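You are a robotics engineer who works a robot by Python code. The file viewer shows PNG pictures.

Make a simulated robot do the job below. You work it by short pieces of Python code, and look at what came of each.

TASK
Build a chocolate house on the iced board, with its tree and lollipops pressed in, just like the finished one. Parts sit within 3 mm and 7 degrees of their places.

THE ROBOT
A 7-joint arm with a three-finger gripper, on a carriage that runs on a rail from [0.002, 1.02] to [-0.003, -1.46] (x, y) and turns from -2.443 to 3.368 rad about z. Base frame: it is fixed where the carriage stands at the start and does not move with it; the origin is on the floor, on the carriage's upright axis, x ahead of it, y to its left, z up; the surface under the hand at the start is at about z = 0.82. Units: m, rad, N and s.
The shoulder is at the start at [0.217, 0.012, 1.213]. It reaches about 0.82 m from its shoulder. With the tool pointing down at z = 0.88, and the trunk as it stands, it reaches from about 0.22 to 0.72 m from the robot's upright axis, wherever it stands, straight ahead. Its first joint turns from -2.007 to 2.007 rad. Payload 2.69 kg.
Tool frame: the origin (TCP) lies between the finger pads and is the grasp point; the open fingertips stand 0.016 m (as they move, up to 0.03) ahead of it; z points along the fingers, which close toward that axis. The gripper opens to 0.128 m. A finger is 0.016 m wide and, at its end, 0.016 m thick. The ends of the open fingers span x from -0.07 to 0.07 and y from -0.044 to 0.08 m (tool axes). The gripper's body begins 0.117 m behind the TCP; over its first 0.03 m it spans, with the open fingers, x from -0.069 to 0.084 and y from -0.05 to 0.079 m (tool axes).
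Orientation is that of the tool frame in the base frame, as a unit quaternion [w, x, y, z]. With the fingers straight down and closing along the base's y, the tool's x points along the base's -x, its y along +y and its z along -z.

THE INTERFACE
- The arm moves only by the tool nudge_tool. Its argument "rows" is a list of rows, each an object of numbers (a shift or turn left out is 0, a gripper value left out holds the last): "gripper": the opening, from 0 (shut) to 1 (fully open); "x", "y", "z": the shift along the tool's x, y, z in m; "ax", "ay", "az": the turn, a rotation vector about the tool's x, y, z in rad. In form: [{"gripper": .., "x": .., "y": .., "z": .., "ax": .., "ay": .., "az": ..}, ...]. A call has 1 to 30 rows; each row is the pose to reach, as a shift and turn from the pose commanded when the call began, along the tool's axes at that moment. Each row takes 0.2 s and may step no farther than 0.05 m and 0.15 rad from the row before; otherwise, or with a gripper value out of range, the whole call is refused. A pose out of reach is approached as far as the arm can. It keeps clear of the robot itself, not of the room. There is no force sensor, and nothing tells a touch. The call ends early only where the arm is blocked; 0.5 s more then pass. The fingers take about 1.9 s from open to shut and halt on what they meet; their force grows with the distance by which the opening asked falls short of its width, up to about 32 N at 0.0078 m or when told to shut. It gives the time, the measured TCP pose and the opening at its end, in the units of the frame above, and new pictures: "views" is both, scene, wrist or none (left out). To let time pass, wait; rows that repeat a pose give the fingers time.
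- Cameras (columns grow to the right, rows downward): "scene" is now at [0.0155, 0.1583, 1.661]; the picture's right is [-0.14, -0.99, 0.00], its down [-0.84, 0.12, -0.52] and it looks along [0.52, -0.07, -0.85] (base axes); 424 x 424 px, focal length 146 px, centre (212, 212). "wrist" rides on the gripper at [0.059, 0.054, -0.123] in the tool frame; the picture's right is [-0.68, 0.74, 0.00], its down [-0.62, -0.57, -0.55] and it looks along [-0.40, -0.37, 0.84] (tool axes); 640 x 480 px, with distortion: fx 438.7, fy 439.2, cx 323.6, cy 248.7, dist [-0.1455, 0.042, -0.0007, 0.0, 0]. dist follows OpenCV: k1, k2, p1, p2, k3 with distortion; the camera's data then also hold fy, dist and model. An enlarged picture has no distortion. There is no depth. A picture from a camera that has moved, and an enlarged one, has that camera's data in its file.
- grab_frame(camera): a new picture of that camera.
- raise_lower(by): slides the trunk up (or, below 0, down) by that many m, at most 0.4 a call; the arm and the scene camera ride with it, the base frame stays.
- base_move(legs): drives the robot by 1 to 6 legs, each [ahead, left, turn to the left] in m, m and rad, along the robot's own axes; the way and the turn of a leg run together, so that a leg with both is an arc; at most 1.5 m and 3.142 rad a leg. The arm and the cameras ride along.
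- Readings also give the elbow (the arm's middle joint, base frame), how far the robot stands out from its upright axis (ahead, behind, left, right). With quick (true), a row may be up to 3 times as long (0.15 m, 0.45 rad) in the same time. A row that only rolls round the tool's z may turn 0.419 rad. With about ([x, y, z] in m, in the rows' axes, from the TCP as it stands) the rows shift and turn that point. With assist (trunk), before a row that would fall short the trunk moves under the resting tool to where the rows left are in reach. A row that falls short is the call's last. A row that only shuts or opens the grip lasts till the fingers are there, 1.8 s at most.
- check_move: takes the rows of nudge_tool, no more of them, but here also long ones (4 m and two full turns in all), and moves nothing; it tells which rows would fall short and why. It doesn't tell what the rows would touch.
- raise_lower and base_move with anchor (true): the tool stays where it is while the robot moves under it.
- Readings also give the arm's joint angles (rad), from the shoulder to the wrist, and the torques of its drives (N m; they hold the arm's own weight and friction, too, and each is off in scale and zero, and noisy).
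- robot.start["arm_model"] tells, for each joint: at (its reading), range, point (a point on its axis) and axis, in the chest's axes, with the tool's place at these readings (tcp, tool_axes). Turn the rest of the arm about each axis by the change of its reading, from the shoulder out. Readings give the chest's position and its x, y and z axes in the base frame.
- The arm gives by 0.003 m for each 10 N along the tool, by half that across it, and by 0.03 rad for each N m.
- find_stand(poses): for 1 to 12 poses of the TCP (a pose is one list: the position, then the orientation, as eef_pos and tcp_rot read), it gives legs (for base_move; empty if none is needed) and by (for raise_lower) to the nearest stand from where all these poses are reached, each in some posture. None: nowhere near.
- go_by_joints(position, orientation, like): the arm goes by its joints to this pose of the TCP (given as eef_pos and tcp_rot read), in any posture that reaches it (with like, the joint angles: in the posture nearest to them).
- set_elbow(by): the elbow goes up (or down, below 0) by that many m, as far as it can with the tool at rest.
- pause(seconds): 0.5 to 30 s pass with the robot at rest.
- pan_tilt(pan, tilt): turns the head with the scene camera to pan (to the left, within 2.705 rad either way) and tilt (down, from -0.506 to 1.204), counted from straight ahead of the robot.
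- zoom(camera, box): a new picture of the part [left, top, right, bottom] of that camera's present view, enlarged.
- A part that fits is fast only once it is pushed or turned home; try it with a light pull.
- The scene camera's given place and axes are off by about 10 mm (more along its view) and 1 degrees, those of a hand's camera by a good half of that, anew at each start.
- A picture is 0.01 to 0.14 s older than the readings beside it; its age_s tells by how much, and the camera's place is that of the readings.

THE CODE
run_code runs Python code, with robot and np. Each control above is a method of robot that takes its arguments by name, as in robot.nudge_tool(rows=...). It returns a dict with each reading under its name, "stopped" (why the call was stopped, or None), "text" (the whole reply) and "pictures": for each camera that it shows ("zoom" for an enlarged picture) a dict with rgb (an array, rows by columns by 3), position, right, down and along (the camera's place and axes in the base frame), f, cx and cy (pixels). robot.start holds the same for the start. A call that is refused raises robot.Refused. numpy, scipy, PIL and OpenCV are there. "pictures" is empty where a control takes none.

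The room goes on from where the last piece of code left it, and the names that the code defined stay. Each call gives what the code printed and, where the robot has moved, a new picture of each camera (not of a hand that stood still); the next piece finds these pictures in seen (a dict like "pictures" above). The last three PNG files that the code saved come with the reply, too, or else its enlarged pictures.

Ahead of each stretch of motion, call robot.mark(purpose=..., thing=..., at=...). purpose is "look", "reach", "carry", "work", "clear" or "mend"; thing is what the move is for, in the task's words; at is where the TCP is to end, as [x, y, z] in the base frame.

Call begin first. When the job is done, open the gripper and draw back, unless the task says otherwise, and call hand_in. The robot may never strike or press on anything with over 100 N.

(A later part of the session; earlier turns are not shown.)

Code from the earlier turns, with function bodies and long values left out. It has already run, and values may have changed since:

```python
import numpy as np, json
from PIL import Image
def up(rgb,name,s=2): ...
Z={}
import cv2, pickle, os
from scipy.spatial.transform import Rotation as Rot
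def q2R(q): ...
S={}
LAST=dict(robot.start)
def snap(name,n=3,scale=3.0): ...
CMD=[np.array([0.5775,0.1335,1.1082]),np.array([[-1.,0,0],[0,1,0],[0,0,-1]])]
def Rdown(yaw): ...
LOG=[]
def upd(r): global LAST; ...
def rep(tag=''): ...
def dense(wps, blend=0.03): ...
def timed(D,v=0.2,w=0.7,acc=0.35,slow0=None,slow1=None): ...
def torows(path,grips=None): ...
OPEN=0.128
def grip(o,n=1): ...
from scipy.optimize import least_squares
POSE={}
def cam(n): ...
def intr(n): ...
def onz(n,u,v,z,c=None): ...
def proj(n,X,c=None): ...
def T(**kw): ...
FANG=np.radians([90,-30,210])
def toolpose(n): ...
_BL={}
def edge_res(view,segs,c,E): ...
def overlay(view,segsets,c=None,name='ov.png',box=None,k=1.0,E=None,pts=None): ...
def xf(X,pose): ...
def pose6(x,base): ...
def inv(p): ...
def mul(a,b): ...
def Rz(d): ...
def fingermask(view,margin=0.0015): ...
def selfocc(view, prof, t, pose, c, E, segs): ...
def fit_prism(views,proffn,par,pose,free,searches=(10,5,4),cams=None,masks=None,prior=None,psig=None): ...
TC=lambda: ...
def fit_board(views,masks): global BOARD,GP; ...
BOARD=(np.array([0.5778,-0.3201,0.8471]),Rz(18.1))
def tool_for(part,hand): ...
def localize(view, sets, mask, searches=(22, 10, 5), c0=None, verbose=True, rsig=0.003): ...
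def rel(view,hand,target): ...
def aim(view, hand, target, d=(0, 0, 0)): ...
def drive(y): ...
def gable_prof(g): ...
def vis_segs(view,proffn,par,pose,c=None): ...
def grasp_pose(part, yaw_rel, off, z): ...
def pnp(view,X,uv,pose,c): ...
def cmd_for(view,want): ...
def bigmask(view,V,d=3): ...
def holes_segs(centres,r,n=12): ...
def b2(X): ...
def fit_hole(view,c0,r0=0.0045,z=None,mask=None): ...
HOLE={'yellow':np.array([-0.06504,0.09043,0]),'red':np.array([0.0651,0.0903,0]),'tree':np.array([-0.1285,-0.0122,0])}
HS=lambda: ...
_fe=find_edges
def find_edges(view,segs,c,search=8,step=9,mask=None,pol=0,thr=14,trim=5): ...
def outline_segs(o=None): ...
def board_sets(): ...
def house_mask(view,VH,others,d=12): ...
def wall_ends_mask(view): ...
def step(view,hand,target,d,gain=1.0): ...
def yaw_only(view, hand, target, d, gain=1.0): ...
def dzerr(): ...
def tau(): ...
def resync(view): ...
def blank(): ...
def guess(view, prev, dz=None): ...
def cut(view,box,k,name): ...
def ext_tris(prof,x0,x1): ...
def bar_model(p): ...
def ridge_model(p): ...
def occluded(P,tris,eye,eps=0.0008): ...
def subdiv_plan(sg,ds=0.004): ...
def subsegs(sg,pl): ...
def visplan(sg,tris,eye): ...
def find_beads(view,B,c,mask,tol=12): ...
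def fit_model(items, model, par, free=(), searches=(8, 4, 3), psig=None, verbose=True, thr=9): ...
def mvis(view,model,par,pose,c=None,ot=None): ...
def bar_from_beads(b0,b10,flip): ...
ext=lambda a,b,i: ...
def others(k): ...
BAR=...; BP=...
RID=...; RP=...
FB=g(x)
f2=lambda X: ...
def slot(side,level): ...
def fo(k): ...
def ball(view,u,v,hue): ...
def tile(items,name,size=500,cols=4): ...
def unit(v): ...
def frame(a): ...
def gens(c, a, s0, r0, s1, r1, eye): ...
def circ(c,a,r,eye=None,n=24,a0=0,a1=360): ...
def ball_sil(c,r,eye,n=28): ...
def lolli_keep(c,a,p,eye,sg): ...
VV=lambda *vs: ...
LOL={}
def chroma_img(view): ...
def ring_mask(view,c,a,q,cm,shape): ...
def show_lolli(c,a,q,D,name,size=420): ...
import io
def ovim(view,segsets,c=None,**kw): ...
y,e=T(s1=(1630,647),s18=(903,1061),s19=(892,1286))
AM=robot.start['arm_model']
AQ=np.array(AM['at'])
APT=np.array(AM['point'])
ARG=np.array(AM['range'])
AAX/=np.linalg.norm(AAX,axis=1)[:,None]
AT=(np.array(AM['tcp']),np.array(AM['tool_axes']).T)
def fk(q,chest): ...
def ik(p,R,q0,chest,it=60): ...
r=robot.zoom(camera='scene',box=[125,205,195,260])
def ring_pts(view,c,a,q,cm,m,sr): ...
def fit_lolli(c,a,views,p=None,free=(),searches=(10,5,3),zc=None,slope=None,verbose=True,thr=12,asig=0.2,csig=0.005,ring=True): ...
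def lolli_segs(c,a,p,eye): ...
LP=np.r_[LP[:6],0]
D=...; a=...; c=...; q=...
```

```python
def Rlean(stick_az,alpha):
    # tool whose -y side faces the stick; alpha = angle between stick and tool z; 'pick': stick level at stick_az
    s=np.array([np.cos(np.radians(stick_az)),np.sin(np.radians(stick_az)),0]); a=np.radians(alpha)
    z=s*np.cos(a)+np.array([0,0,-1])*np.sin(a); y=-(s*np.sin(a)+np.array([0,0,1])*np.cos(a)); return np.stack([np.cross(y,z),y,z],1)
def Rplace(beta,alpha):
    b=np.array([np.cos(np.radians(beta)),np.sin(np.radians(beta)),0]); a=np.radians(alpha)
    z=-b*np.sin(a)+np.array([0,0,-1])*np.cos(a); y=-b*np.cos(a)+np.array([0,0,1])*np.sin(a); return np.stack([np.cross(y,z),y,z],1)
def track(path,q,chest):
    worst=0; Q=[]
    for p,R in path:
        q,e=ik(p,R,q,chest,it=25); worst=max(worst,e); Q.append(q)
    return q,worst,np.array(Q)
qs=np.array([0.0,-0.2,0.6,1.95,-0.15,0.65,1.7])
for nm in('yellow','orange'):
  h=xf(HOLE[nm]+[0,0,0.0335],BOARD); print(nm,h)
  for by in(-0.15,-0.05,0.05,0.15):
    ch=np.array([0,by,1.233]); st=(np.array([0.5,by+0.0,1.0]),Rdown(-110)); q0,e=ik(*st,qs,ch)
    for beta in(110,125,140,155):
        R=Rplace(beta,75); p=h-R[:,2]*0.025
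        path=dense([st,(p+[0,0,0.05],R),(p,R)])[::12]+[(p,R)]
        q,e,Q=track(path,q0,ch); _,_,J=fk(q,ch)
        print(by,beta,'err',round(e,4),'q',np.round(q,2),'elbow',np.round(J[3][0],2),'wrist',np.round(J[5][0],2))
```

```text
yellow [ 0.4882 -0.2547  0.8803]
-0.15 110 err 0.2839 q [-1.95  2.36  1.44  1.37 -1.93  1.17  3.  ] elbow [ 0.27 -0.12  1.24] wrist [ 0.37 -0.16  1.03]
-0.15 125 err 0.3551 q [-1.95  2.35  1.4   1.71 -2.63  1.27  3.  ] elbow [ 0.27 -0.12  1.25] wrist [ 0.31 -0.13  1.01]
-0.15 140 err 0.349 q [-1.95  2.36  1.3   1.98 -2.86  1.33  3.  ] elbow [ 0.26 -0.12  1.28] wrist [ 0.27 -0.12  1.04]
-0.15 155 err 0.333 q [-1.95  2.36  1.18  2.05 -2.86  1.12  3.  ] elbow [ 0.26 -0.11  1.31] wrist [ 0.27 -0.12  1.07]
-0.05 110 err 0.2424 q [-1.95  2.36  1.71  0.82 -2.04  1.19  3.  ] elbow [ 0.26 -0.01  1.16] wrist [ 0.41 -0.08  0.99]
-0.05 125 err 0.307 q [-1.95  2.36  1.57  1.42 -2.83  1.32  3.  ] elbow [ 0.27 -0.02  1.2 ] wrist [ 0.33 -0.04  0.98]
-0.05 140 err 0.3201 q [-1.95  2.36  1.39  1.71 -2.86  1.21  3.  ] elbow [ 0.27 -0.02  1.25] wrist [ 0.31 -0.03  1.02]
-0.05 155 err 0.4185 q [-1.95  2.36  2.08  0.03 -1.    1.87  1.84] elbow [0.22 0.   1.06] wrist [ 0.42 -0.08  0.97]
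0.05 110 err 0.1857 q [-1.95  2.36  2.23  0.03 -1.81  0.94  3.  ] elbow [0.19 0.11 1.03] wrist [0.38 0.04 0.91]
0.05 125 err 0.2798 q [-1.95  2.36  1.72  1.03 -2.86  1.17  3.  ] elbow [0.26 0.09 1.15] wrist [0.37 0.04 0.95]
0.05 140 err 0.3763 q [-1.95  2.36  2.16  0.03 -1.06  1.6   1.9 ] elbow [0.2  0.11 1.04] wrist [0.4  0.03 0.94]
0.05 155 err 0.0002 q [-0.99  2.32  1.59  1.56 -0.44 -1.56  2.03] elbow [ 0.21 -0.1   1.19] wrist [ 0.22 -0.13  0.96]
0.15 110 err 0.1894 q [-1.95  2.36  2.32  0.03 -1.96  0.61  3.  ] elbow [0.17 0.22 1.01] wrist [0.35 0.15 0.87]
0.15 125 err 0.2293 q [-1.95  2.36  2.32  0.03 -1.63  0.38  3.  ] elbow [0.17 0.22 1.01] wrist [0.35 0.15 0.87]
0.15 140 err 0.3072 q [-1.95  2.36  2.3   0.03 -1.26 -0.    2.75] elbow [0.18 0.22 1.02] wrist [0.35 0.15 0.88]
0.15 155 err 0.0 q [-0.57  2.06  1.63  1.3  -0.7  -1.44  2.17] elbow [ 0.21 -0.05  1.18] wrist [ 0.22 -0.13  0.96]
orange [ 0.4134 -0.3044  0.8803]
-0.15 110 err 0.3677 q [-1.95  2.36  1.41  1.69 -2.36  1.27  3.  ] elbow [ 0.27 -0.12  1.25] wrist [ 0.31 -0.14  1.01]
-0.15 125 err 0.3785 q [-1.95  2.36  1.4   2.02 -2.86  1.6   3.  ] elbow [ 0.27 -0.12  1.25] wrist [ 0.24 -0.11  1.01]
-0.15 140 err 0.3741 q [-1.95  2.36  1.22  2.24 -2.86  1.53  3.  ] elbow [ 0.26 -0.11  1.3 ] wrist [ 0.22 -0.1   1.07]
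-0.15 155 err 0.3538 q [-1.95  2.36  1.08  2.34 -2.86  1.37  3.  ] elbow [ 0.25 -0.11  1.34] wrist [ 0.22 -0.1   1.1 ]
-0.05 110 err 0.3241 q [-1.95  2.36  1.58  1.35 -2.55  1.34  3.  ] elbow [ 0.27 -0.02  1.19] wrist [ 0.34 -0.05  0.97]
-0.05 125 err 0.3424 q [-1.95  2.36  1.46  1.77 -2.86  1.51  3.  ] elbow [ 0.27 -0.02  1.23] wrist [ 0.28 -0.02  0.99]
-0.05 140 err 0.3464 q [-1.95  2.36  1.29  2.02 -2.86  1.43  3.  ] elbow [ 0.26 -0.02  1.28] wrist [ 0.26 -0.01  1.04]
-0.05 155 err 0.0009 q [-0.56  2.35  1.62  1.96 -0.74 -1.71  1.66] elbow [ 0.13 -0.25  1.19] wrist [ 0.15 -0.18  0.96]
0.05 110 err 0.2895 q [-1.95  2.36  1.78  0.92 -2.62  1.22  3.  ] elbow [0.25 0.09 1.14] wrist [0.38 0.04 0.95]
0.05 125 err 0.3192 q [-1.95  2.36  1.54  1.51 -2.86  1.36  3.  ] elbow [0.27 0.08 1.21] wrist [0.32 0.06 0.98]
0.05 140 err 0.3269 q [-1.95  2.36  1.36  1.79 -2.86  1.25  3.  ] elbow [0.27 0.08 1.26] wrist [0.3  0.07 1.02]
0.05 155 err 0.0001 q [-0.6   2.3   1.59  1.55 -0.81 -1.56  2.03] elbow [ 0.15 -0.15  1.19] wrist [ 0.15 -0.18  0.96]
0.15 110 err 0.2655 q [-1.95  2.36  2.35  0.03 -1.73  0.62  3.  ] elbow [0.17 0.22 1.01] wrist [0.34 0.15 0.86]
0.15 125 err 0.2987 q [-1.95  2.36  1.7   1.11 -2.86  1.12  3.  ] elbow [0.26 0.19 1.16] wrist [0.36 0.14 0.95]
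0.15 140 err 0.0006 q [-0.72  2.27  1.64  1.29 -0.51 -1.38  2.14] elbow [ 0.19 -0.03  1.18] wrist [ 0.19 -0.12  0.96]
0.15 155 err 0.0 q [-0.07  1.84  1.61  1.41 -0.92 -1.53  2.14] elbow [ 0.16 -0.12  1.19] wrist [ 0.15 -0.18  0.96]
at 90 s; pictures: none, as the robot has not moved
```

```python
def rodr(a,t):
    K=np.array([[0,-a[2],a[1]],[a[2],0,-a[0]],[-a[1],a[0],0]]); return np.eye(3)+np.sin(t)*K+(1-np.cos(t))*K@K
def fk(q,chest):
    R=np.eye(3); p=np.zeros(3); J=[]
    for i in range(7):
        J.append((R@APT[i]+p+chest,R@AAX[i]))
        Ri=rodr(AAX[i],q[i]-AQ[i]); p=p+R@(APT[i]-Ri@APT[i]); R=R@Ri
    return R@AT[0]+p+chest,R@AT[1],J
def wrap(a): return (a+np.pi)%(2*np.pi)-np.pi
def arm_ik(p,R,q1,chest):
    # all postures for a given first joint: numeric for the wrist point, then the two wrist branches
    W=p-R[:,2]*0.28; q=np.array([q1,0,0.8,1.6,0,0.8,0.]); sh=fk(q,chest)[2][1][0]; d=W-sh
    az0=np.arctan2(*(APT[3]-APT[1])[[1,0]]); q[1]=wrap(az0-np.arctan2(d[1],d[0])+AQ[1]-(q1-AQ[0]))
    for _ in range(40):
        _,_,J=fk(q,chest); w=J[5][0]; e=W-w
        if np.abs(e).max()<1e-5: break
        Jm=np.array([np.cross(a,w-o) for o,a in J[1:4]]).T; dq=np.linalg.solve(Jm.T@Jm+1e-6*np.eye(3),Jm.T@e); q[1:4]+=dq*min(1,0.4/np.abs(dq).max())
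    if np.abs(e).max()>1e-4: return []
    a5=J[4][1]; cb=a5@R[:,2]; c6=(cb-0.25)/0.75
    if abs(c6)>1: return []
    out=[]
    for sg in(1,-1):
        qq=q.copy(); qq[5]=sg*np.arccos(c6); qq[4]=0; z=fk(qq,chest)[1][:,2]
        u=z-(z@a5)*a5; v=R[:,2]-cb*a5; qq[4]=np.arctan2(np.cross(u,v)@a5,u@v)
        R2=fk(qq,chest)[1]; qq[6]=np.arctan2(np.cross(R2[:,0],R[:,0])@R[:,2],R2[:,0]@R[:,0]); out.append(qq)
    return out
def margin(q): return np.minimum(q-ARG[:,0],ARG[:,1]-q).min()
R=Rdown(30); print(arm_ik(np.array([0.5094,0.3247,0.975]),R,0.007,np.array([0,0.2013,1.2331])))
for nm in('yellow','orange'):
  h=xf(HOLE[nm]+[0,0,0.0335],BOARD); print(nm)
  for by in(-0.45,-0.3,-0.15,0.0,0.15):
    ch=np.array([0,by,1.233])
    for beta in(110,130,150,180,230,270):
        R=Rplace(beta,75); p=h-R[:,2]*0.025; best={}
        for q1 in np.arange(-1.6,1.61,0.4):
            for q in arm_ik(p,R,q1,ch):
                m=margin(q); k=q[5]>0; sc=m-0.15*abs(q[1])-0.1*abs(q[0])
                if m>0.2 and (k not in best or sc>best[k][0]): best[k]=(sc,q)
        for k,(sc,q) in best.items(): print(' ',by,beta,np.round(q,2),'elbow',np.round(fk(q,ch)[2][3][0],2))
```

```text
ow [ 0.23 -0.1   1.19]
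  -0.45 150 [-0.8  -0.5   1.6   1.9   2.14 -1.47  2.36] elbow [ 0.25 -0.06  1.19]
  -0.45 180 [-0.   -1.69  1.64  2.03 -2.05  1.53 -1.47] elbow [ 0.18 -0.17  1.18]
  -0.45 180 [-0.   -1.69  1.64  2.03  1.99 -1.53  2.57] elbow [ 0.18 -0.17  1.18]
  -0.45 230 [ 1.2  -1.77  1.62  1.97  2.09  2.16 -2.46] elbow [ 0.36 -0.44  1.18]
  -0.45 230 [-0.    0.36  1.87  2.27 -0.44 -2.11  1.37] elbow [ 0.46 -0.54  1.11]
  -0.45 270 [-0.4   0.92  1.59  1.53  0.59  1.57 -2.02] elbow [ 0.45 -0.53  1.19]
  -0.45 270 [-0.    0.35  1.58  1.7  -1.45 -1.5   1.87] elbow [ 0.49 -0.55  1.19]
  -0.3 110 [-0.4  -0.56  1.59  1.57 -1.42  1.55 -2.02] elbow [ 0.37 -0.    1.19]
  -0.3 110 [-1.2   0.62  1.59  1.55  2.26 -1.56  2.03] elbow [0.36 0.   1.19]
  -0.3 130 [-0.   -1.28  1.58  1.73 -1.45  1.45 -1.84] elbow [ 0.3  -0.03  1.19]
  -0.3 130 [-0.4  -0.75  1.6   1.93  2.28 -1.37  2.34] elbow [0.32 0.02 1.19]
  -0.3 150 [-0.   -1.49  1.64  2.04  2.19 -1.32  2.49] elbow [ 0.24 -0.02  1.18]
  -0.3 150 [-0.   -1.49  1.64  2.04 -1.7   1.32 -1.4 ] elbow [ 0.24 -0.02  1.18]
  -0.3 180 [-0.8   2.03  1.92  2.29 -0.42 -2.15  1.33] elbow [ 0.26 -0.43  1.1 ]
  -0.3 180 [-0.   -2.05  1.98  2.31 -1.97  1.21 -0.67] elbow [ 0.1  -0.08  1.09]
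  -0.3 230 [-0.4   1.6   1.59  1.82  0.75  1.41 -2.22] elbow [ 0.31 -0.51  1.19]
  -0.3 230 [-0.4   1.6   1.59  1.82 -1.59 -1.41  1.72] elbow [ 0.31 -0.51  1.19]
  -0.3 270 [ 0.4   0.19  1.6   1.45  0.48  1.62 -1.98] elbow [ 0.44 -0.52  1.19]
  -0.3 270 [ 0.4   0.19  1.6   1.45 -1.69 -1.62  2.13] elbow [ 0.44 -0.52  1.19]
  -0.15 110 [ 0.4  -1.31  1.58  1.67 -1.47  1.49 -1.9 ] elbow [0.38 0.01 1.19]
  -0.15 110 [-0.4  -0.15  1.62  1.98  2.06 -1.48  2.47] elbow [0.45 0.06 1.18]
  -0.15 130 [ 0.4  -1.49  1.63  2.01  2.18 -1.36  2.46] elbow [0.34 0.04 1.18]
  -0.15 130 [ 0.4  -1.49  1.63  2.01 -1.73  1.36 -1.46] elbow [0.34 0.04 1.18]
  -0.15 150 [ 0.8  -1.98  1.68  2.11  1.96 -1.52  2.69] elbow [ 0.28 -0.    1.17]
  -0.15 150 [-0.   -1.21  2.    2.32 -2.22  1.58 -0.82] elbow [0.3  0.08 1.08]
  -0.15 180 [-0.4   2.04  1.69  2.11  1.22  1.58 -2.72] elbow [ 0.19 -0.37  1.16]
  -0.15 180 [-0.    1.79  1.81  2.24 -1.07 -1.47  1.04] elbow [ 0.16 -0.41  1.13]
  -0.15 230 [-0.    1.33  1.6   1.45  0.44  1.62 -1.99] elbow [ 0.29 -0.43  1.19]
  -0.15 230 [ 0.4   0.83  1.58  1.72 -1.64 -1.46  1.85] elbow [ 0.3  -0.48  1.19]
  -0.15 270 [ 0.8  -0.07  1.79  0.77  0.09  2.11 -1.87] elbow [ 0.37 -0.44  1.14]
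  -0.15 270 [ 0.8  -0.07  1.79  0.77 -1.61 -2.11  2.71] elbow [ 0.37 -0.44  1.14]
  0.0 110 [ 0.8  -1.35  1.59  1.83  2.13 -1.5   2.29] elbow [0.41 0.04 1.19]
  0.0 110 [ 0.8  -1.35  1.59  1.83 -1.88  1.5  -1.72] elbow [0.41 0.04 1.19]
  0.0 130 [ 1.2  -1.77  1.62  1.97 -2.3   1.66 -1.62] elbow [0.36 0.01 1.18]
  0.0 130 [-0.8   1.63  1.65  2.04  0.93 -2.36  2.48] elbow [ 0.36 -0.1   1.18]
  0.0 150 [-0.4   1.8   1.68  2.1   1.54  2.15 -2.8 ] elbow [ 0.25 -0.22  1.17]
  0.0 150 [-0.4   1.8   1.68  2.1  -0.11 -2.15  1.83] elbow [ 0.25 -0.22  1.17]
  0.0 180 [-0.    1.66  1.59  1.83  1.11  1.54 -2.31] elbow [ 0.19 -0.29  1.19]
  0.0 180 [-0.    1.66  1.59  1.83 -1.13 -1.54  1.73] elbow [ 0.19 -0.29  1.19]
  0.0 230 [ 0.8   0.43  1.67  1.14  0.43  1.79 -1.85] elbow [ 0.26 -0.38  1.17]
  0.0 230 [ 1.2  -0.13  1.65  1.21 -1.48 -1.7   2.35] elbow [ 0.25 -0.4   1.17]
  0.15 110 [-0.4   1.2   1.59  1.81  1.   -1.86  2.26] elbow [0.4  0.01 1.19]
  0.15 110 [ 1.2  -1.27  1.58  1.77 -2.39  1.64 -1.85] elbow [0.4  0.02 1.19]
  0.15 130 [-0.4   1.6   1.59  1.82  2.22  1.9  -2.27] elbow [ 0.31 -0.06  1.19]
  0.15 130 [-0.4   1.6   1.59  1.82  0.3  -1.9   2.1 ] elbow [ 0.31 -0.06  1.19]
  0.15 150 [-0.    1.51  1.59  1.83  1.65  1.76 -2.34] elbow [ 0.23 -0.14  1.19]
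  0.15 150 [-0.    1.51  1.59  1.83 -0.4  -1.76  1.89] elbow [ 0.23 -0.14  1.19]
  0.15 180 [ 0.4   1.2   1.61  1.44  1.05  1.56 -1.93] elbow [ 0.2  -0.2   1.19]
  0.15 180 [ 0.8   0.69  1.58  1.68 -0.99 -1.57  1.91] elbow [ 0.19 -0.25  1.19]
orange
  -0.45 110 [-0.8  -0.34  1.6   1.45 -1.26  1.64 -2.13] elbow [ 0.29 -0.08  1.19]
  -0.45 110 [-1.6   0.8   1.64  1.28  2.58 -1.69  1.88] elbow [ 0.25 -0.09  1.18]
  -0.45 130 [-0.4  -1.11  1.59  1.6  -1.21  1.52 -1.98] elbow [ 0.22 -0.1   1.19]
  -0.45 130 [-1.2   0.07  1.59  1.86  2.31 -1.41  2.28] elbow [ 0.24 -0.05  1.19]
  -0.45 150 [-0.4  -1.37  1.6   1.9  -1.32  1.28 -1.62] elbow [ 0.15 -0.11  1.19]
  -0.45 150 [-0.8  -0.83  1.66  2.08  2.26 -1.21  2.48] elbow [ 0.15 -0.06  1.17]
  -0.45 180 [-0.4  -1.96  1.78  2.22 -1.46  0.94 -1.  ] elbow [ 0.01 -0.2   1.14]
  -0.45 180 [-0.4  -1.96  1.78  2.22  2.18 -0.94  2.64] elbow [ 0.01 -0.2   1.14]
  -0.45 230 [-0.4   1.83  1.73  2.17  0.91  1.03 -2.57] elbow [ 0.24 -0.66  1.15]
  -0.45 230 [ 0.4   0.37  2.06  2.33 -0.83 -1.7   0.82] elbow [ 0.37 -0.68  1.07]
  -0.45 270 [-0.4   1.19  1.58  1.67  0.38  1.46 -2.07] elbow [ 0.41 -0.59  1.19]
  -0.45 270 [-0.4   1.19  1.58  1.67 -1.91 -1.46  1.91] elbow [ 0.41 -0.59  1.19]
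  -0.3 110 [-0.   -1.23  1.58  1.7  -1.12  1.42 -1.88] elbow [ 0.31 -0.03  1.19]
  -0.3 110 [-0.8  -0.04  1.62  1.98  2.28 -1.33  2.39] elbow [0.36 0.03 1.18]
  -0.3 130 [-0.   -1.54  1.61  1.95 -1.19  1.18 -1.56] elbow [ 0.23 -0.01  1.19]
  -0.3 130 [-0.4  -1.05  1.7   2.13  2.32 -1.06  2.48] elbow [0.24 0.04 1.16]
  -0.3 150 [-0.   -1.96  1.71  2.14 -1.21  0.94 -1.23] elbow [ 0.11 -0.04  1.16]
  -0.3 150 [-0.   -1.96  1.71  2.14  2.43 -0.94  2.4 ] elbow [ 0.11 -0.04  1.16]
  -0.3 230 [-0.    1.54  1.6   1.92  0.51  1.21 -2.2 ] elbow [ 0.23 -0.59  1.19]
  -0.3 230 [-0.    1.54  1.6   1.92 -1.96 -1.21  1.61] elbow [ 0.23 -0.59  1.19]
  -0.3 270 [ 0.4   0.45  1.59  1.58  0.27  1.54 -2.04] elbow [ 0.39 -0.58  1.19]
  -0.3 270 [ 0.8  -0.15  1.58  1.62 -1.77 -1.51  1.96] elbow [ 0.4  -0.59  1.19]
  -0.15 110 [ 0.4  -1.44  1.62  1.98 -1.38  1.22 -1.5 ] elbow [0.35 0.03 1.18]
  -0.15 110 [-0.   -0.91  1.71  2.14  2.16 -1.19  2.6 ] elbow [0.39 0.07 1.16]
  -0.15 130 [-0.4  -0.08  2.08  2.33  1.96 -2.09 -2.78] elbow [0.41 0.02 1.06]
  -0.15 130 [-0.4  -0.08  2.08  2.33 -2.6   2.09 -1.06] elbow [0.41 0.02 1.06]
  -0.15 180 [1.2  0.14 2.13 2.33 1.15 2.13 2.71] elbow [ 0.17 -0.52  1.05]
  -0.15 180 [ 1.2   0.14  2.13  2.33 -0.52 -2.13  1.04] elbow [ 0.17 -0.52  1.05]
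  -0.15 230 [ 0.4   1.11  1.59  1.56  0.3   1.55 -2.03] elbow [ 0.22 -0.5   1.19]
  -0.15 230 [ 0.4   1.11  1.59  1.56 -1.93 -1.55  2.02] elbow [ 0.22 -0.5   1.19]
  -0.15 270 [ 0.8   0.14  1.74  0.92 -0.11  2.1  -2.01] elbow [ 0.33 -0.49  1.15]
  -0.15 270 [ 0.8   0.14  1.74  0.92 -1.81 -2.1   2.56] elbow [ 0.33 -0.49  1.15]
  0.0 110 [ 1.2  -1.75  1.61  1.93  2.08 -1.49  2.41] elbow [0.36 0.   1.19]
  0.0 110 [ 1.2  -1.75  1.61  1.93 -1.92  1.49 -1.6 ] elbow [0.36 0.   1.19]
  0.0 130 [ 0.8  -1.36  1.94  2.3  -2.49  1.91 -1.11] elbow [0.39 0.02 1.1 ]
  0.0 130 [-0.4   1.83  1.74  2.17  0.45 -2.57  2.2 ] elbow [ 0.24 -0.21  1.15]
  0.0 150 [-0.    1.93  1.68  2.11  1.32  1.76 -2.76] elbow [ 0.12 -0.26  1.17]
  0.0 150 [-0.    1.93  1.68  2.11 -0.74 -1.76  1.47] elbow [ 0.12 -0.26  1.17]
  0.0 180 [ 0.4   1.51  1.59  1.83  0.89  1.46 -2.26] elbow [ 0.11 -0.33  1.19]
  0.0 180 [ 0.4   1.51  1.59  1.83 -1.41 -1.46  1.72] elbow [ 0.11 -0.33  1.19]
  0.0 230 [ 0.8   0.64  1.76  0.87  0.11  2.05 -1.89] elbow [ 0.21 -0.39  1.14]
  0.0 230 [ 1.2   0.1   1.69  1.08 -1.63 -1.85  2.46] elbow [ 0.19 -0.42  1.16]
  0.15 110 [-0.4   1.55  1.59  1.81  0.68 -1.9   2.2 ] elbow [ 0.32 -0.05  1.19]
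  0.15 110 [-0.    1.08  1.63  2.02  2.46  2.28 -2.33] elbow [ 0.35 -0.1   1.18]
  0.15 130 [-0.    1.54  1.61  1.93  1.85  1.98 -2.46] elbow [ 0.23 -0.14  1.19]
  0.15 130 [-0.    1.54  1.61  1.93  0.01 -1.98  1.98] elbow [ 0.23 -0.14  1.19]
  0.15 150 [ 0.4   1.36  1.59  1.85  1.45  1.7  -2.38] elbow [ 0.15 -0.19  1.19]
  0.15 150 [ 0.4   1.36  1.59  1.85 -0.66 -1.7   1.8 ] elbow [ 0.15 -0.19  1.19]
  0.15 180 [ 0.8   0.92  1.61  1.43  0.93  1.58 -1.93] elbow [ 0.13 -0.25  1.19]
  0.15 180 [ 0.8   0.92  1.61  1.43 -1.28 -1.58  2.15] elbow [ 0.13 -0.25  1.19]
at 90 s; pictures: none, as the robot has not moved
```

```python
TIPZ=0.0221   # finger-tip sphere centre along the tool near a 22 mm opening
def azv(d): return np.array([np.cos(np.radians(d)),np.sin(np.radians(d)),0])
def pick_R(lean_az,lean,up):
    z=azv(lean_az)*np.sin(np.radians(lean))+np.array([0,0,-1.])*np.cos(np.radians(lean))
    u=azv(lean_az)*np.cos(np.radians(lean))+np.array([0,0,1.])*np.sin(np.radians(lean))
    Rf=np.stack([u,np.cross(z,u),z],1)       # frame whose x is the upper side
    return Rf@Rz(-up)                        # tool azimuth 'up' lies on the upper side
def ball_z(R,floor_gap,clear=0.0003):
    # how far along the tool the ball's centre lies when the lowest tip just clears the floor
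    low=min((R@np.array([np.cos(a),np.sin(a),0]))[2] for a in FANG)*0.0191
    d=(floor_gap-0.008-clear+low)/-R[2,2]; return TIPZ-min(d,0.003)
def place_R(a_t,beta):
    # stick (tool frame) straight down, hand standing off toward azimuth beta
    z=np.array([0,0,1.]); e=unit(z-(z@a_t)*a_t); A=np.stack([a_t,e,np.cross(a_t,e)],1)
    dn=np.array([0,0,-1.]); e2=-azv(beta); return np.stack([dn,e2,np.cross(dn,e2)],1)@A.T
def hand_spheres(o):
    Rr=o/2+0.008; r2=np.interp(o,[0,0.0153,0.0397,0.128],[0.0155,0.023,0.0355,0.08]); dz=np.interp(o,[0,0.0153,0.04,0.07,0.128],[-0.0035,-0.0019,0,0,-0.0144]); out=[]
    chain=[[(Rr,0.0226+dz,0.008),(Rr,-0.008+dz,0.008)],[(Rr+0.0068,-0.0126+dz,0.011),(r2,-0.055+dz,0.0115)],[(r2,-0.055+dz,0.011),(0.04,-0.11,0.011)]]
    for k in range(3):
        er=np.array([np.cos(FANG[k]),np.sin(FANG[k]),0])
        for a,b in chain:
            for t in np.linspace(0,1,7): r,z,rad=np.array(a)*(1-t)+np.array(b)*t; out.append((*(er*r+[0,0,z]),rad))
    for a in range(0,360,30):
        for z in(-0.127,-0.16,-0.19): out.append((*(azv(a)*0.045+[0,0,z]),0.011))
    out+=[(0.057,0.057,-0.128,0.023),(0.045,0.045,-0.155,0.015),(*(azv(145)*0.066+[0,0,-0.15]),0.022),(*(azv(145)*0.066+[0,0,-0.185]),0.022),(0,0,-0.23,0.05),(0,0,-0.28,0.065)]
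    return np.array(out)
def low_point(p,R,o,skip=21*0):
    H=hand_spheres(o); W=xf(H[:,:3],(p,R)); h=W[:,2]-H[:,3]; far=H[:,2]<-0.1; i=np.argmin(np.where(far,h,9)); j=np.argmin(np.where(far,9,h))
    return np.round(h[j],3),np.round(h[i],3),np.round(W[i,:2],2)
def best_q(p,R,ch,qref,w=np.array([1,1,1,1,0.6,0.6,0.4]),sign=None,mmin=0.25):
    best=None
    for q1 in np.arange(-1.4,1.41,0.2):
        for q in arm_ik(p,R,q1,ch):
            if margin(q)<mmin or abs(q[5])<0.35 or (sign and q[5]*sign<0): continue
            c=np.linalg.norm((q-qref)*w)+0.3*abs(q[1])+0.1*abs(q[0])
            if best is None or c<best[0]: best=(c,q)
    return best
qn=np.array(LAST['joint angles']); ch=np.array(LAST['chest position'])
oc=np.array([0.3957,0.0605,0.8386]); oa=azv(-37); h=xf(HOLE['orange']+[0,0,0.0335],BOARD)
for up_ in(90,-30,210):
  for dl in(30,-30):
    R=pick_R(-37+dl,30,up_); bz=ball_z(R,0.011); at=R.T@oa; p=oc-R[:,2]*bz
    b1=best_q(p,R,ch,qn)
    if b1 is None: continue
    for beta in(110,125):
        R2=place_R(at,beta); p2=h-R2[:,2]*bz; b2_=best_q(p2,R2,ch,b1[1])
        if b2_: print(up_,dl,'phi',round(np.degrees(np.arctan2(at[1],at[0]))%360),'alpha',round(np.degrees(np.arccos(at[2]))),'bz',round(bz,4),'pick',np.round(b1[1],1),round(b1[0],1),'beta',beta,np.round(b2_[1],1),round(b2_[0],1),low_point(p2,R2,0.034))
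```

```text
90 30 phi 124 alpha 64 bz 0.0245 pick [-0.4 -1.1  1.2  1.6 -1.2  0.7 -2.4] 1.6 beta 110 [-0.2 -1.   1.4  1.8 -1.1  1.3  0.7] 1.6 (np.float64(0.855), np.float64(0.878), array([ 0.37, -0.12]))
90 30 phi 124 alpha 64 bz 0.0245 pick [-0.4 -1.1  1.2  1.6 -1.2  0.7 -2.4] 1.6 beta 125 [-0.2 -1.2  1.4  2.  -1.2  1.1  0.9] 1.8 (np.float64(0.855), np.float64(0.878), array([ 0.33, -0.14]))
90 -30 phi 56 alpha 64 bz 0.0245 pick [-0.8 -0.4  1.5  0.8 -0.8  1.5 -2.6] 2.1 beta 110 [-0.8 -0.2  1.4  2.  -1.4  1.2  2.1] 2.4 (np.float64(0.855), np.float64(0.852), array([ 0.34, -0.15]))
90 -30 phi 56 alpha 64 bz 0.0245 pick [-0.8 -0.4  1.5  0.8 -0.8  1.5 -2.6] 2.1 beta 125 [-0.8 -0.3  1.5  2.2 -1.7  1.1  2.4] 2.7 (np.float64(0.855), np.float64(0.852), array([ 0.3 , -0.17]))
-30 30 phi 4 alpha 64 bz 0.0245 pick [-0.4 -1.1  1.2  1.6 -1.2  0.7 -0.3] 1.8 beta 110 [-0.2 -1.   1.4  1.8 -1.1  1.3  2.7] 1.6 (np.float64(0.855), np.float64(0.869), array([ 0.41, -0.13]))
-30 30 phi 4 alpha 64 bz 0.0245 pick [-0.4 -1.1  1.2  1.6 -1.2  0.7 -0.3] 1.8 beta 125 [ 0.2 -1.6  1.4  1.7 -1.1  1.3  2.7] 2.0 (np.float64(0.855), np.float64(0.869), array([ 0.36, -0.14]))
-30 -30 phi 296 alpha 64 bz 0.0245 pick [-0.8 -0.4  1.5  0.8 -0.8  1.5 -0.5] 2.2 beta 110 [-0.8 -0.2  1.4  2.  -1.4  1.2 -2.1] 1.6 (np.float64(0.855), np.float64(0.894), array([ 0.36, -0.16]))
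-30 -30 phi 296 alpha 64 bz 0.0245 pick [-0.8 -0.4  1.5  0.8 -0.8  1.5 -0.5] 2.2 beta 125 [-0.8 -0.3  1.5  2.2 -1.7  1.1 -1.7] 1.8 (np.float64(0.855), np.float64(0.894), array([ 0.33, -0.17]))
210 30 phi 244 alpha 64 bz 0.0245 pick [-0.8 -0.5  1.1  1.8  1.9 -0.6 -0.7] 2.2 beta 110 [-0.8 -0.2  1.4  2.   2.4 -1.2  2.6] 1.6 (np.float64(0.855), np.float64(0.894), array([ 0.36, -0.16]))
210 30 phi 244 alpha 64 bz 0.0245 pick [-0.8 -0.5  1.1  1.8  1.9 -0.6 -0.7] 2.2 beta 125 [-0.4 -0.9  1.4  2.1  2.4 -1.1  2.7] 1.9 (np.float64(0.855), np.float64(0.894), array([ 0.32, -0.18]))
210 -30 phi 176 alpha 64 bz 0.0245 pick [-0.8 -0.4  1.5  0.8 -0.8  1.5  1.6] 2.6 beta 110 [-0.8 -0.2  1.4  2.  -1.4  1.2  0. ] 1.6 (np.float64(0.855), np.float64(0.883), array([ 0.32, -0.15]))
210 -30 phi 176 alpha 64 bz 0.0245 pick [-0.8 -0.4  1.5  0.8 -0.8  1.5  1.6] 2.6 beta 125 [-0.8 -0.3  1.5  2.2 -1.7  1.1  0.4] 1.8 (np.float64(0.855), np.float64(0.883), array([ 0.28, -0.18]))
at 90 s; pictures: none, as the robot has not moved
```

```python
def jrot(q0,q1,R0,R1,ch):
    Ra=fk(q0,ch)[1]; Rb=fk(q1,ch)[1]; da=Rot.from_matrix(R0@Ra.T).as_rotvec(); db=Rot.from_matrix(R1@Rb.T).as_rotvec()
    return lambda t:Rot.from_rotvec(da*(1-t)+db*t).as_matrix()@fk(q0+(q1-q0)*t,ch)[1]
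def fly_path(pts,R1,q1,t0=0.15,t1=0.92,blend=0.06):
    # positions: rounded polyline from the present pose; orientation: as the joints would turn
    q0=np.array(LAST['joint angles']); ch=np.array(LAST['chest position']); I=np.eye(3)
    P=np.array([d[0] for d in dense([(CMD[0],I)]+[(p[:3],I,p[3]) if len(p)>3 else (p,I) for p in map(np.array,pts)],blend)])
    s=np.r_[0,np.cumsum(np.linalg.norm(np.diff(P,axis=0),axis=1))]; u=np.linspace(0,s[-1],300); P=np.stack([np.interp(u,s,P[:,k]) for k in range(3)],1)
    t=np.clip((u/s[-1]-t0)/(t1-t0),0,1); t=0.6*t+0.4*t*t*(3-2*t); f=jrot(q0,q1,CMD[1],R1,ch)
    return [(p,f(x)) for p,x in zip(P,t)]
def run(path,grip=None,grip_at=0,dry=False,quiet=False):
    g=[None]*len(path)
    if grip is not None: g[min(grip_at,len(path)-1)]=grip/OPEN
    k=max(1,int(np.ceil(len(path)/30))); c=robot.check_move(rows=torows(path[::-1][::k][::-1]))
    if dry:
        q,e,Q=track(path,np.array(LAST['joint angles']),np.array(LAST['chest position']))
        print(len(path),'rows;',c['text'],'| my ik err',round(e,4),'end q',np.round(q,2),'min|q6|',np.abs(Q[:,5]).min().round(2),'margin',min(map(margin,Q)).round(2),'max step',np.abs(np.diff(Q,axis=0)).max(0).round(2)); return
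    if 'every row is in reach' not in c['text']:
        print('CHECK:',c['text']); raise RuntimeError('path falls short')
    for i in range(0,len(path),30):
        ch=path[i:i+30]; r=robot.nudge_tool(rows=torows(ch,g[i:i+30])); CMD[0],CMD[1]=ch[-1][0].copy(),ch[-1][1].copy(); upd(r)
        if r['stopped'] or np.linalg.norm(np.array(r['eef_pos'])-CMD[0])>0.02:
            print(r['text']); rep('STOP'); raise RuntimeError('stopped')
    if not quiet: rep('run')
resync('s33')
RO=pick_R(-7,30,-30); bz=ball_z(RO,0.011); hov=oc-RO[:,2]*(bz+0.055)
q1=best_q(hov,RO,ch,qn)[1]; print(q1,hov)
path=timed(fly_path([np.r_[CMD[0]+[0,0,0.085],0.03],np.r_[0.43,-0.12,1.03,0.1],hov],RO,q1,t0=0.1),v=0.22,slow0=(0.035,0.1))
run(path,dry=True)
robot.mark(purpose='clear',thing='back gable',at=[0.591,-0.365,1.0])
grip(0.036)
robot.mark(purpose='reach',thing='orange lollipop',at=list(oc-RO[:,2]*bz))
run(path)
s=snap('s34'); Image.fromarray(s['rgb']).resize((1440,1080)).save('s34.png')
```

```text
[-0.4    -1.1343  1.0454  1.665  -1.1037  0.8067 -0.3958] [0.3562 0.0653 0.9074]
18 rows; every row is in reach | my ik err 0.0 end q [-0.44 -1.09  1.04  1.7  -1.12  0.79 -0.37] min|q6| 0.6 margin 0.5 max step [0.09 0.08 0.1  0.09 0.11 0.11 0.24]
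grip t 90.9 eef [ 0.5902 -0.3634  0.9387] eef-cmd mm [-0.6  2.1 -0.4] rot deg [ 0.22 -0.22 -0.16] open 0.0355 stopped None
   q [0.389, -0.525, 0.82, 1.801, -0.112, 0.562, -2.426] tau [0.8, 0.05, -13.24, -3.39, -0.01, -0.12, 0.0] base [-0.0014, -0.3762, 0.017] chest [-0.0014, -0.3737, 1.2332]
run t 95.1 eef [0.3575 0.0663 0.905 ] eef-cmd mm [ 1.3  1.  -2.4] rot deg [-0.14 -0.1  -0.35] open 0.0355 stopped None
   q [-0.417, -1.091, 1.044, 1.684, -1.119, 0.798, -0.372] tau [0.81, -0.38, -13.71, -3.04, -0.43, 0.45, -0.01] base [-0.0014, -0.3762, 0.017] chest [-0.0013, -0.3738, 1.2332]
at 95 s; pictures: scene, wrist, s34.png
```

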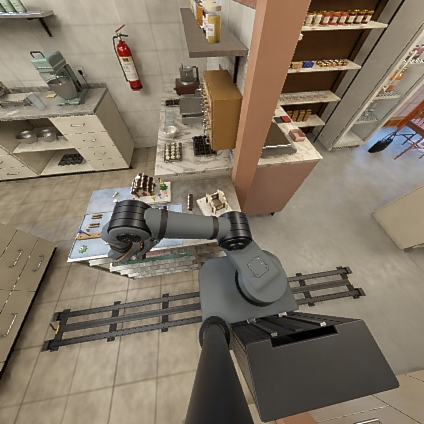

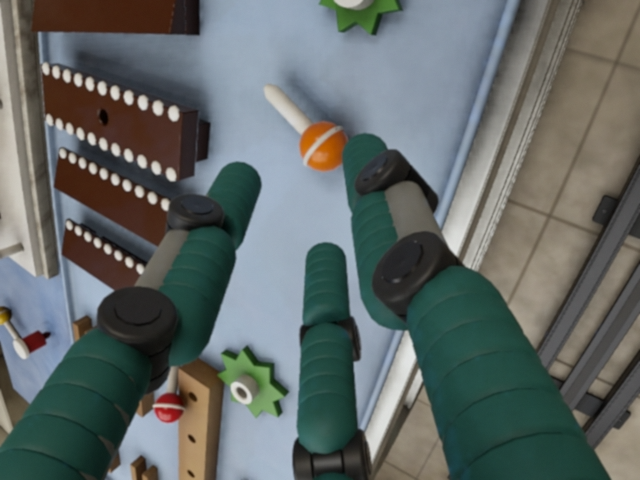

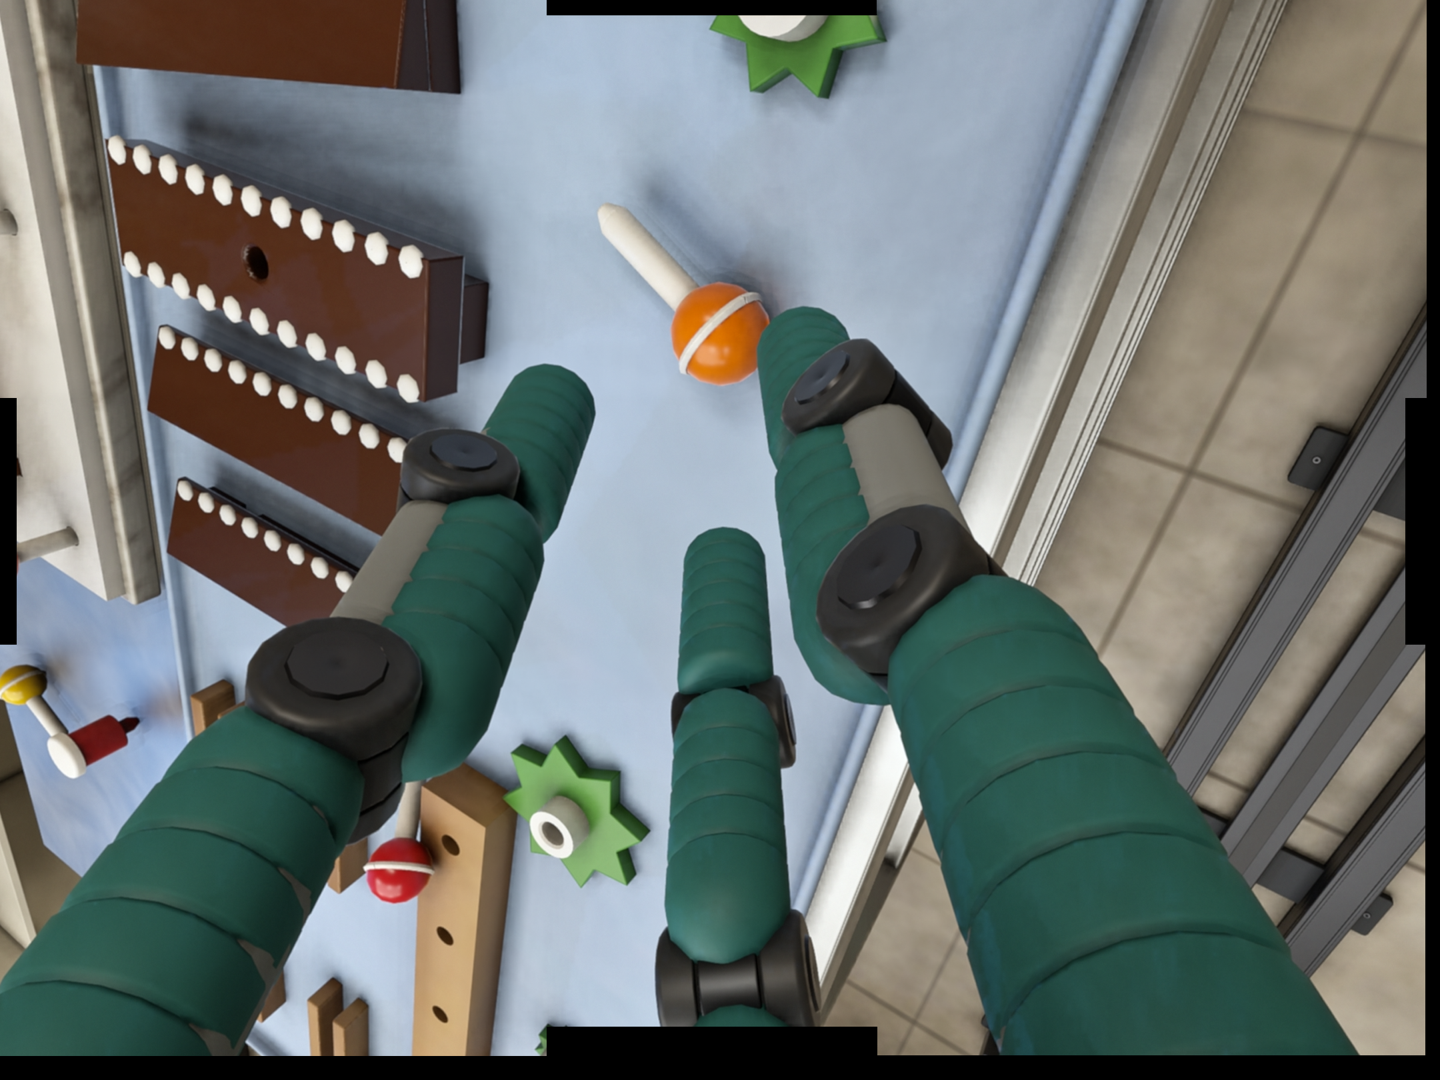

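```python
RP[1]=0.011; RP[2]=0.0102; RP[6:9]=BP[6:9]
def tray_model(keys):
    sg=[];tr=[];bd=[]
    for k in keys:
        a,b,c=ridge_model(RP) if k=='R' else bar_model(BP); p=RID if k=='R' else BAR[k]
        sg.append(xf(a,p)); tr.append(xf(b,p)); bd.append(xf(c,p))
    M=(np.concatenate(sg),np.concatenate(tr),np.concatenate(bd)); return M
def loc_model(view,M,mask=None,searches=(14,6,3),c0=None,extra_sets=()):
    POSE.pop(view,None); cp=cam(view); c0=c0 or cp; x=np.zeros(6); t0=mul(c0,inv(TC())); tr=mul(cp,inv(TC()))
    get=lambda x:mul(pose6(x,t0),TC()); m=fingermask(view) if mask is None else mask; sg,tri_,bd=M
    for sr in searches:
        c=get(x); pl=visplan(sg,tri_,c[0]); ss=subsegs(sg,pl); ss=ss[((ss[:,0]-c[0])@c[1][:,2])>0.05]; m2=m.copy()
        for b,(u,w) in zip(bd,proj(view,bd,c)):
            dd=(b-c[0])@c[1][:,2]
            if abs(u)<9999 and abs(w)<9999 and dd>0.03: cv2.circle(m2,(int(u),int(w)),int(intr(view)[0]*0.0052/dd*np.linalg.norm(b-c[0])/dd+sr/2),1,-1)
        E=_fe(view,ss,c,sr,9,m2,0,10,3); Bd=find_beads(view,bd,c,m,tol=sr+4) if len(bd) else np.zeros((0,3))
        X=[(s_,find_edges(view,s_,c,search=sr,mask=m,pol=pol,thr=16)) for s_,pol in extra_sets]
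        def res(x):
            t=pose6(x,t0); c=get(x); r=[edge_res(view,s_,c,e) for s_,e in X+[(ss,E)] if len(e)]
            if len(Bd): r.append(((proj(view,bd[Bd[:,0].astype(int)],c)-Bd[:,1:])*1.2).ravel())
            return np.concatenate(r+[2*(t[0]-tr[0])/0.001,2*Rot.from_matrix(t[1]@tr[1].T).as_rotvec()/0.003])
        sol=least_squares(res,x,loss='cauchy',f_scale=2.5 if sr>8 else 1,x_scale=0.001); x=sol.x
    POSE[view]=get(x); t=toolpose(view); c=S[view]['cmd']; sd=np.sqrt(np.diag(np.linalg.inv(sol.jac.T@sol.jac)))
    print('loc n',len(sol.fun)-6,'beads',len(Bd),'med',np.median(np.abs(sol.fun[:-6])).round(2),'inl',(np.abs(sol.fun[:-6])<1.5).mean().round(2),'tool',t[0],'-cmd',np.round((t[0]-c[0])*1e3,2),'deg',np.round(np.degrees(Rot.from_matrix(t[1]@c[1].T).as_rotvec()),2),'vs readings',np.round((t[0]-tr[0])*1e3,1),'sd',np.round(sd[:3]*1e3,2))
    return ss,E
ss,E=loc_model('s34',tray_model(['B1','B2','B3','R']))
c0=onz('s34',1082,500,0.8386); tp=onz('s34',908,316,0.8386); print(c0,tp)
c,a,q,D=fit_lolli(c0,tp-c0,VV('s34'),free=[2,3]); show_lolli(c,a,q,D,'l1.png',600); LOL['orange']=(c,a)
overlay('s34',[ss],E=E,box=(0,0,900,1000),name='ov.png')
```

```text
loc n 490 beads 36 med 0.34 inl 0.94 tool [0.3582 0.0658 0.9079] -cmd [1.92 0.49 0.48] deg [ 0.29  0.23 -0.12] vs readings [ 0.3 -1.2  2.4] sd [0.09 0.07 0.16]
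[0.3923 0.0588 0.8386] [0.4277 0.0404 0.8386]
n 140 med 0.14 c [0.3918 0.0586 0.84  ] a [ 0.8847 -0.4662 -0.0004] az -27.8 el -0.0 sd [0.22 0.15 0.42 0.23 0.12] par [11.1   4.   36.39 40.21  1.8  12.3   0.  ]
at 95 s; pictures: l1.png, ov.png
```

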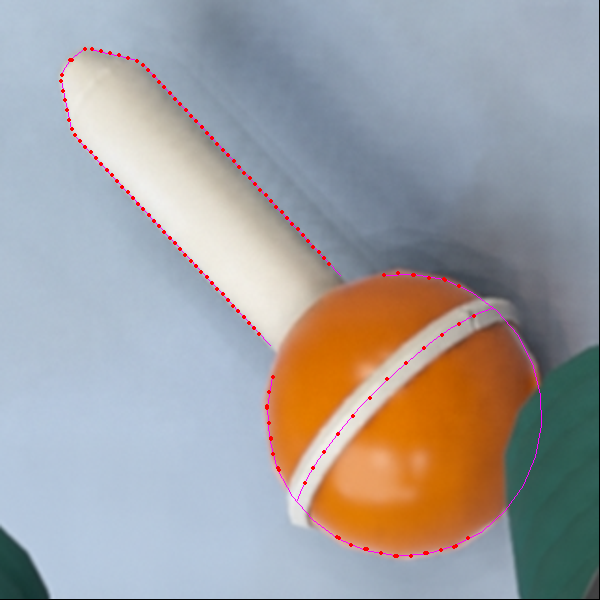

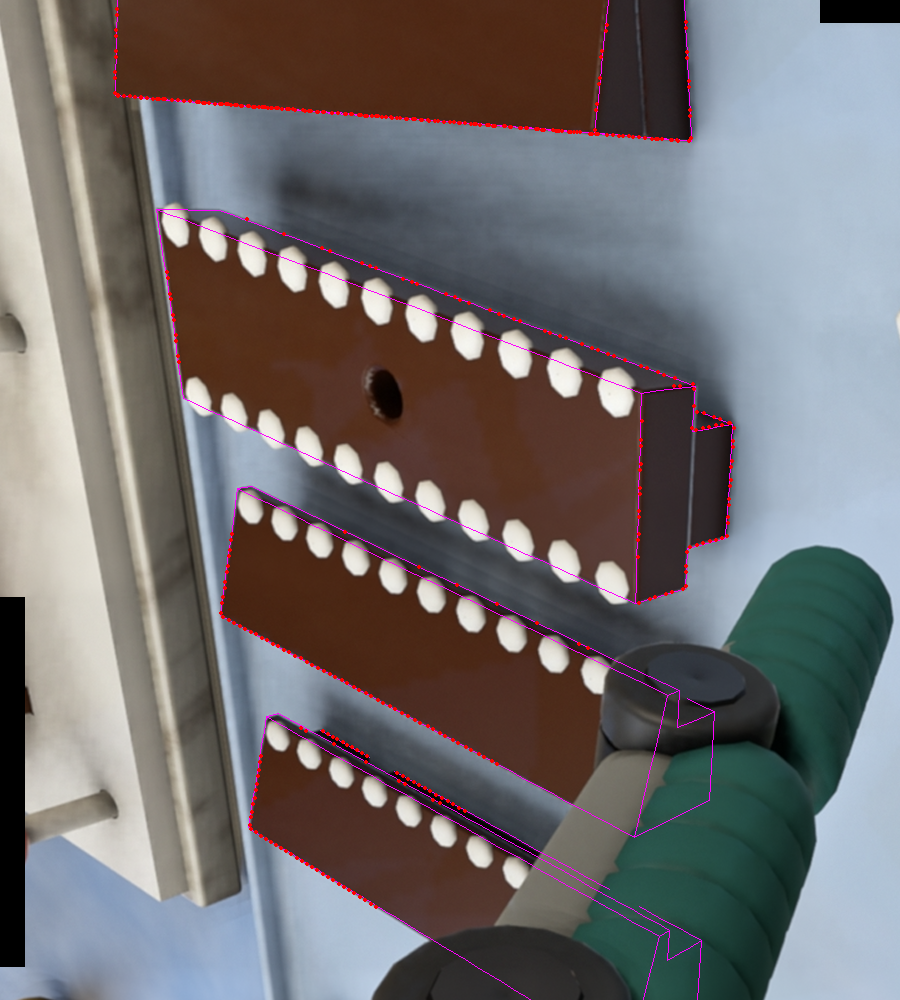

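```python
LP[2:4]=[0.0362,0.0402]
c,a,q,D=fit_lolli(*LOL['orange'],VV('s34','s0','s1'),free=[0,1,2,3],searches=(10,5,3)); show_lolli(c,a,q,D,'l1.png',500); LOL['orange']=(c,a)
c2,a2,q2,D=fit_lolli(*LOL['red'],VV('s1','s2','s3','s5','s34'),free=[0,1,2,3],searches=(6,3)); show_lolli(c2,a2,q2,D,'l2.png',380)
print('rack corner',T(s1=(461,99),s2=(520,111),s34=(731,1238)),T(s1=(560,194),s2=(595,298),s3=(337,294),s5=(808,85),s34=(633,1176)))
print('star tip bottom / floor',T(s2=(431,319.5),s5=(627,100),s1=(497,285)))
cut('s34',(0,960,260,1200),4,'c1.png')
```

```text
n 196 med 0.24 c [0.3924 0.0591 0.8386] a [ 0.8862 -0.4633 -0.0057] az -27.6 el -0.3 sd [0.06 0.04 0.09 0.13 0.08] par [11.18  4.02 36.68 40.62  1.8  12.3   0.  ]
n 230 med 0.35 c [0.4708 0.2823 0.8583] a [ 0.4749 -0.5263 -0.7054] az -47.9 el -44.9 sd [0.04 0.04 0.11 0.09 0.12] par [11.01  3.98 37.03 40.94  1.8  12.3   0.  ]
rack corner (array([0.4425, 0.2502, 0.8453]), array([0.28, 0.26, 0.49])) (array([0.4728, 0.2501, 0.8457]), array([0.15, 0.15, 0.09, 0.05, 0.39]))
star tip bottom / floor (array([0.4719, 0.2107, 0.8282]), array([0.09, 0.22, 0.29]))
at 95 s; pictures: l1.png, l2.png, c1.png
```

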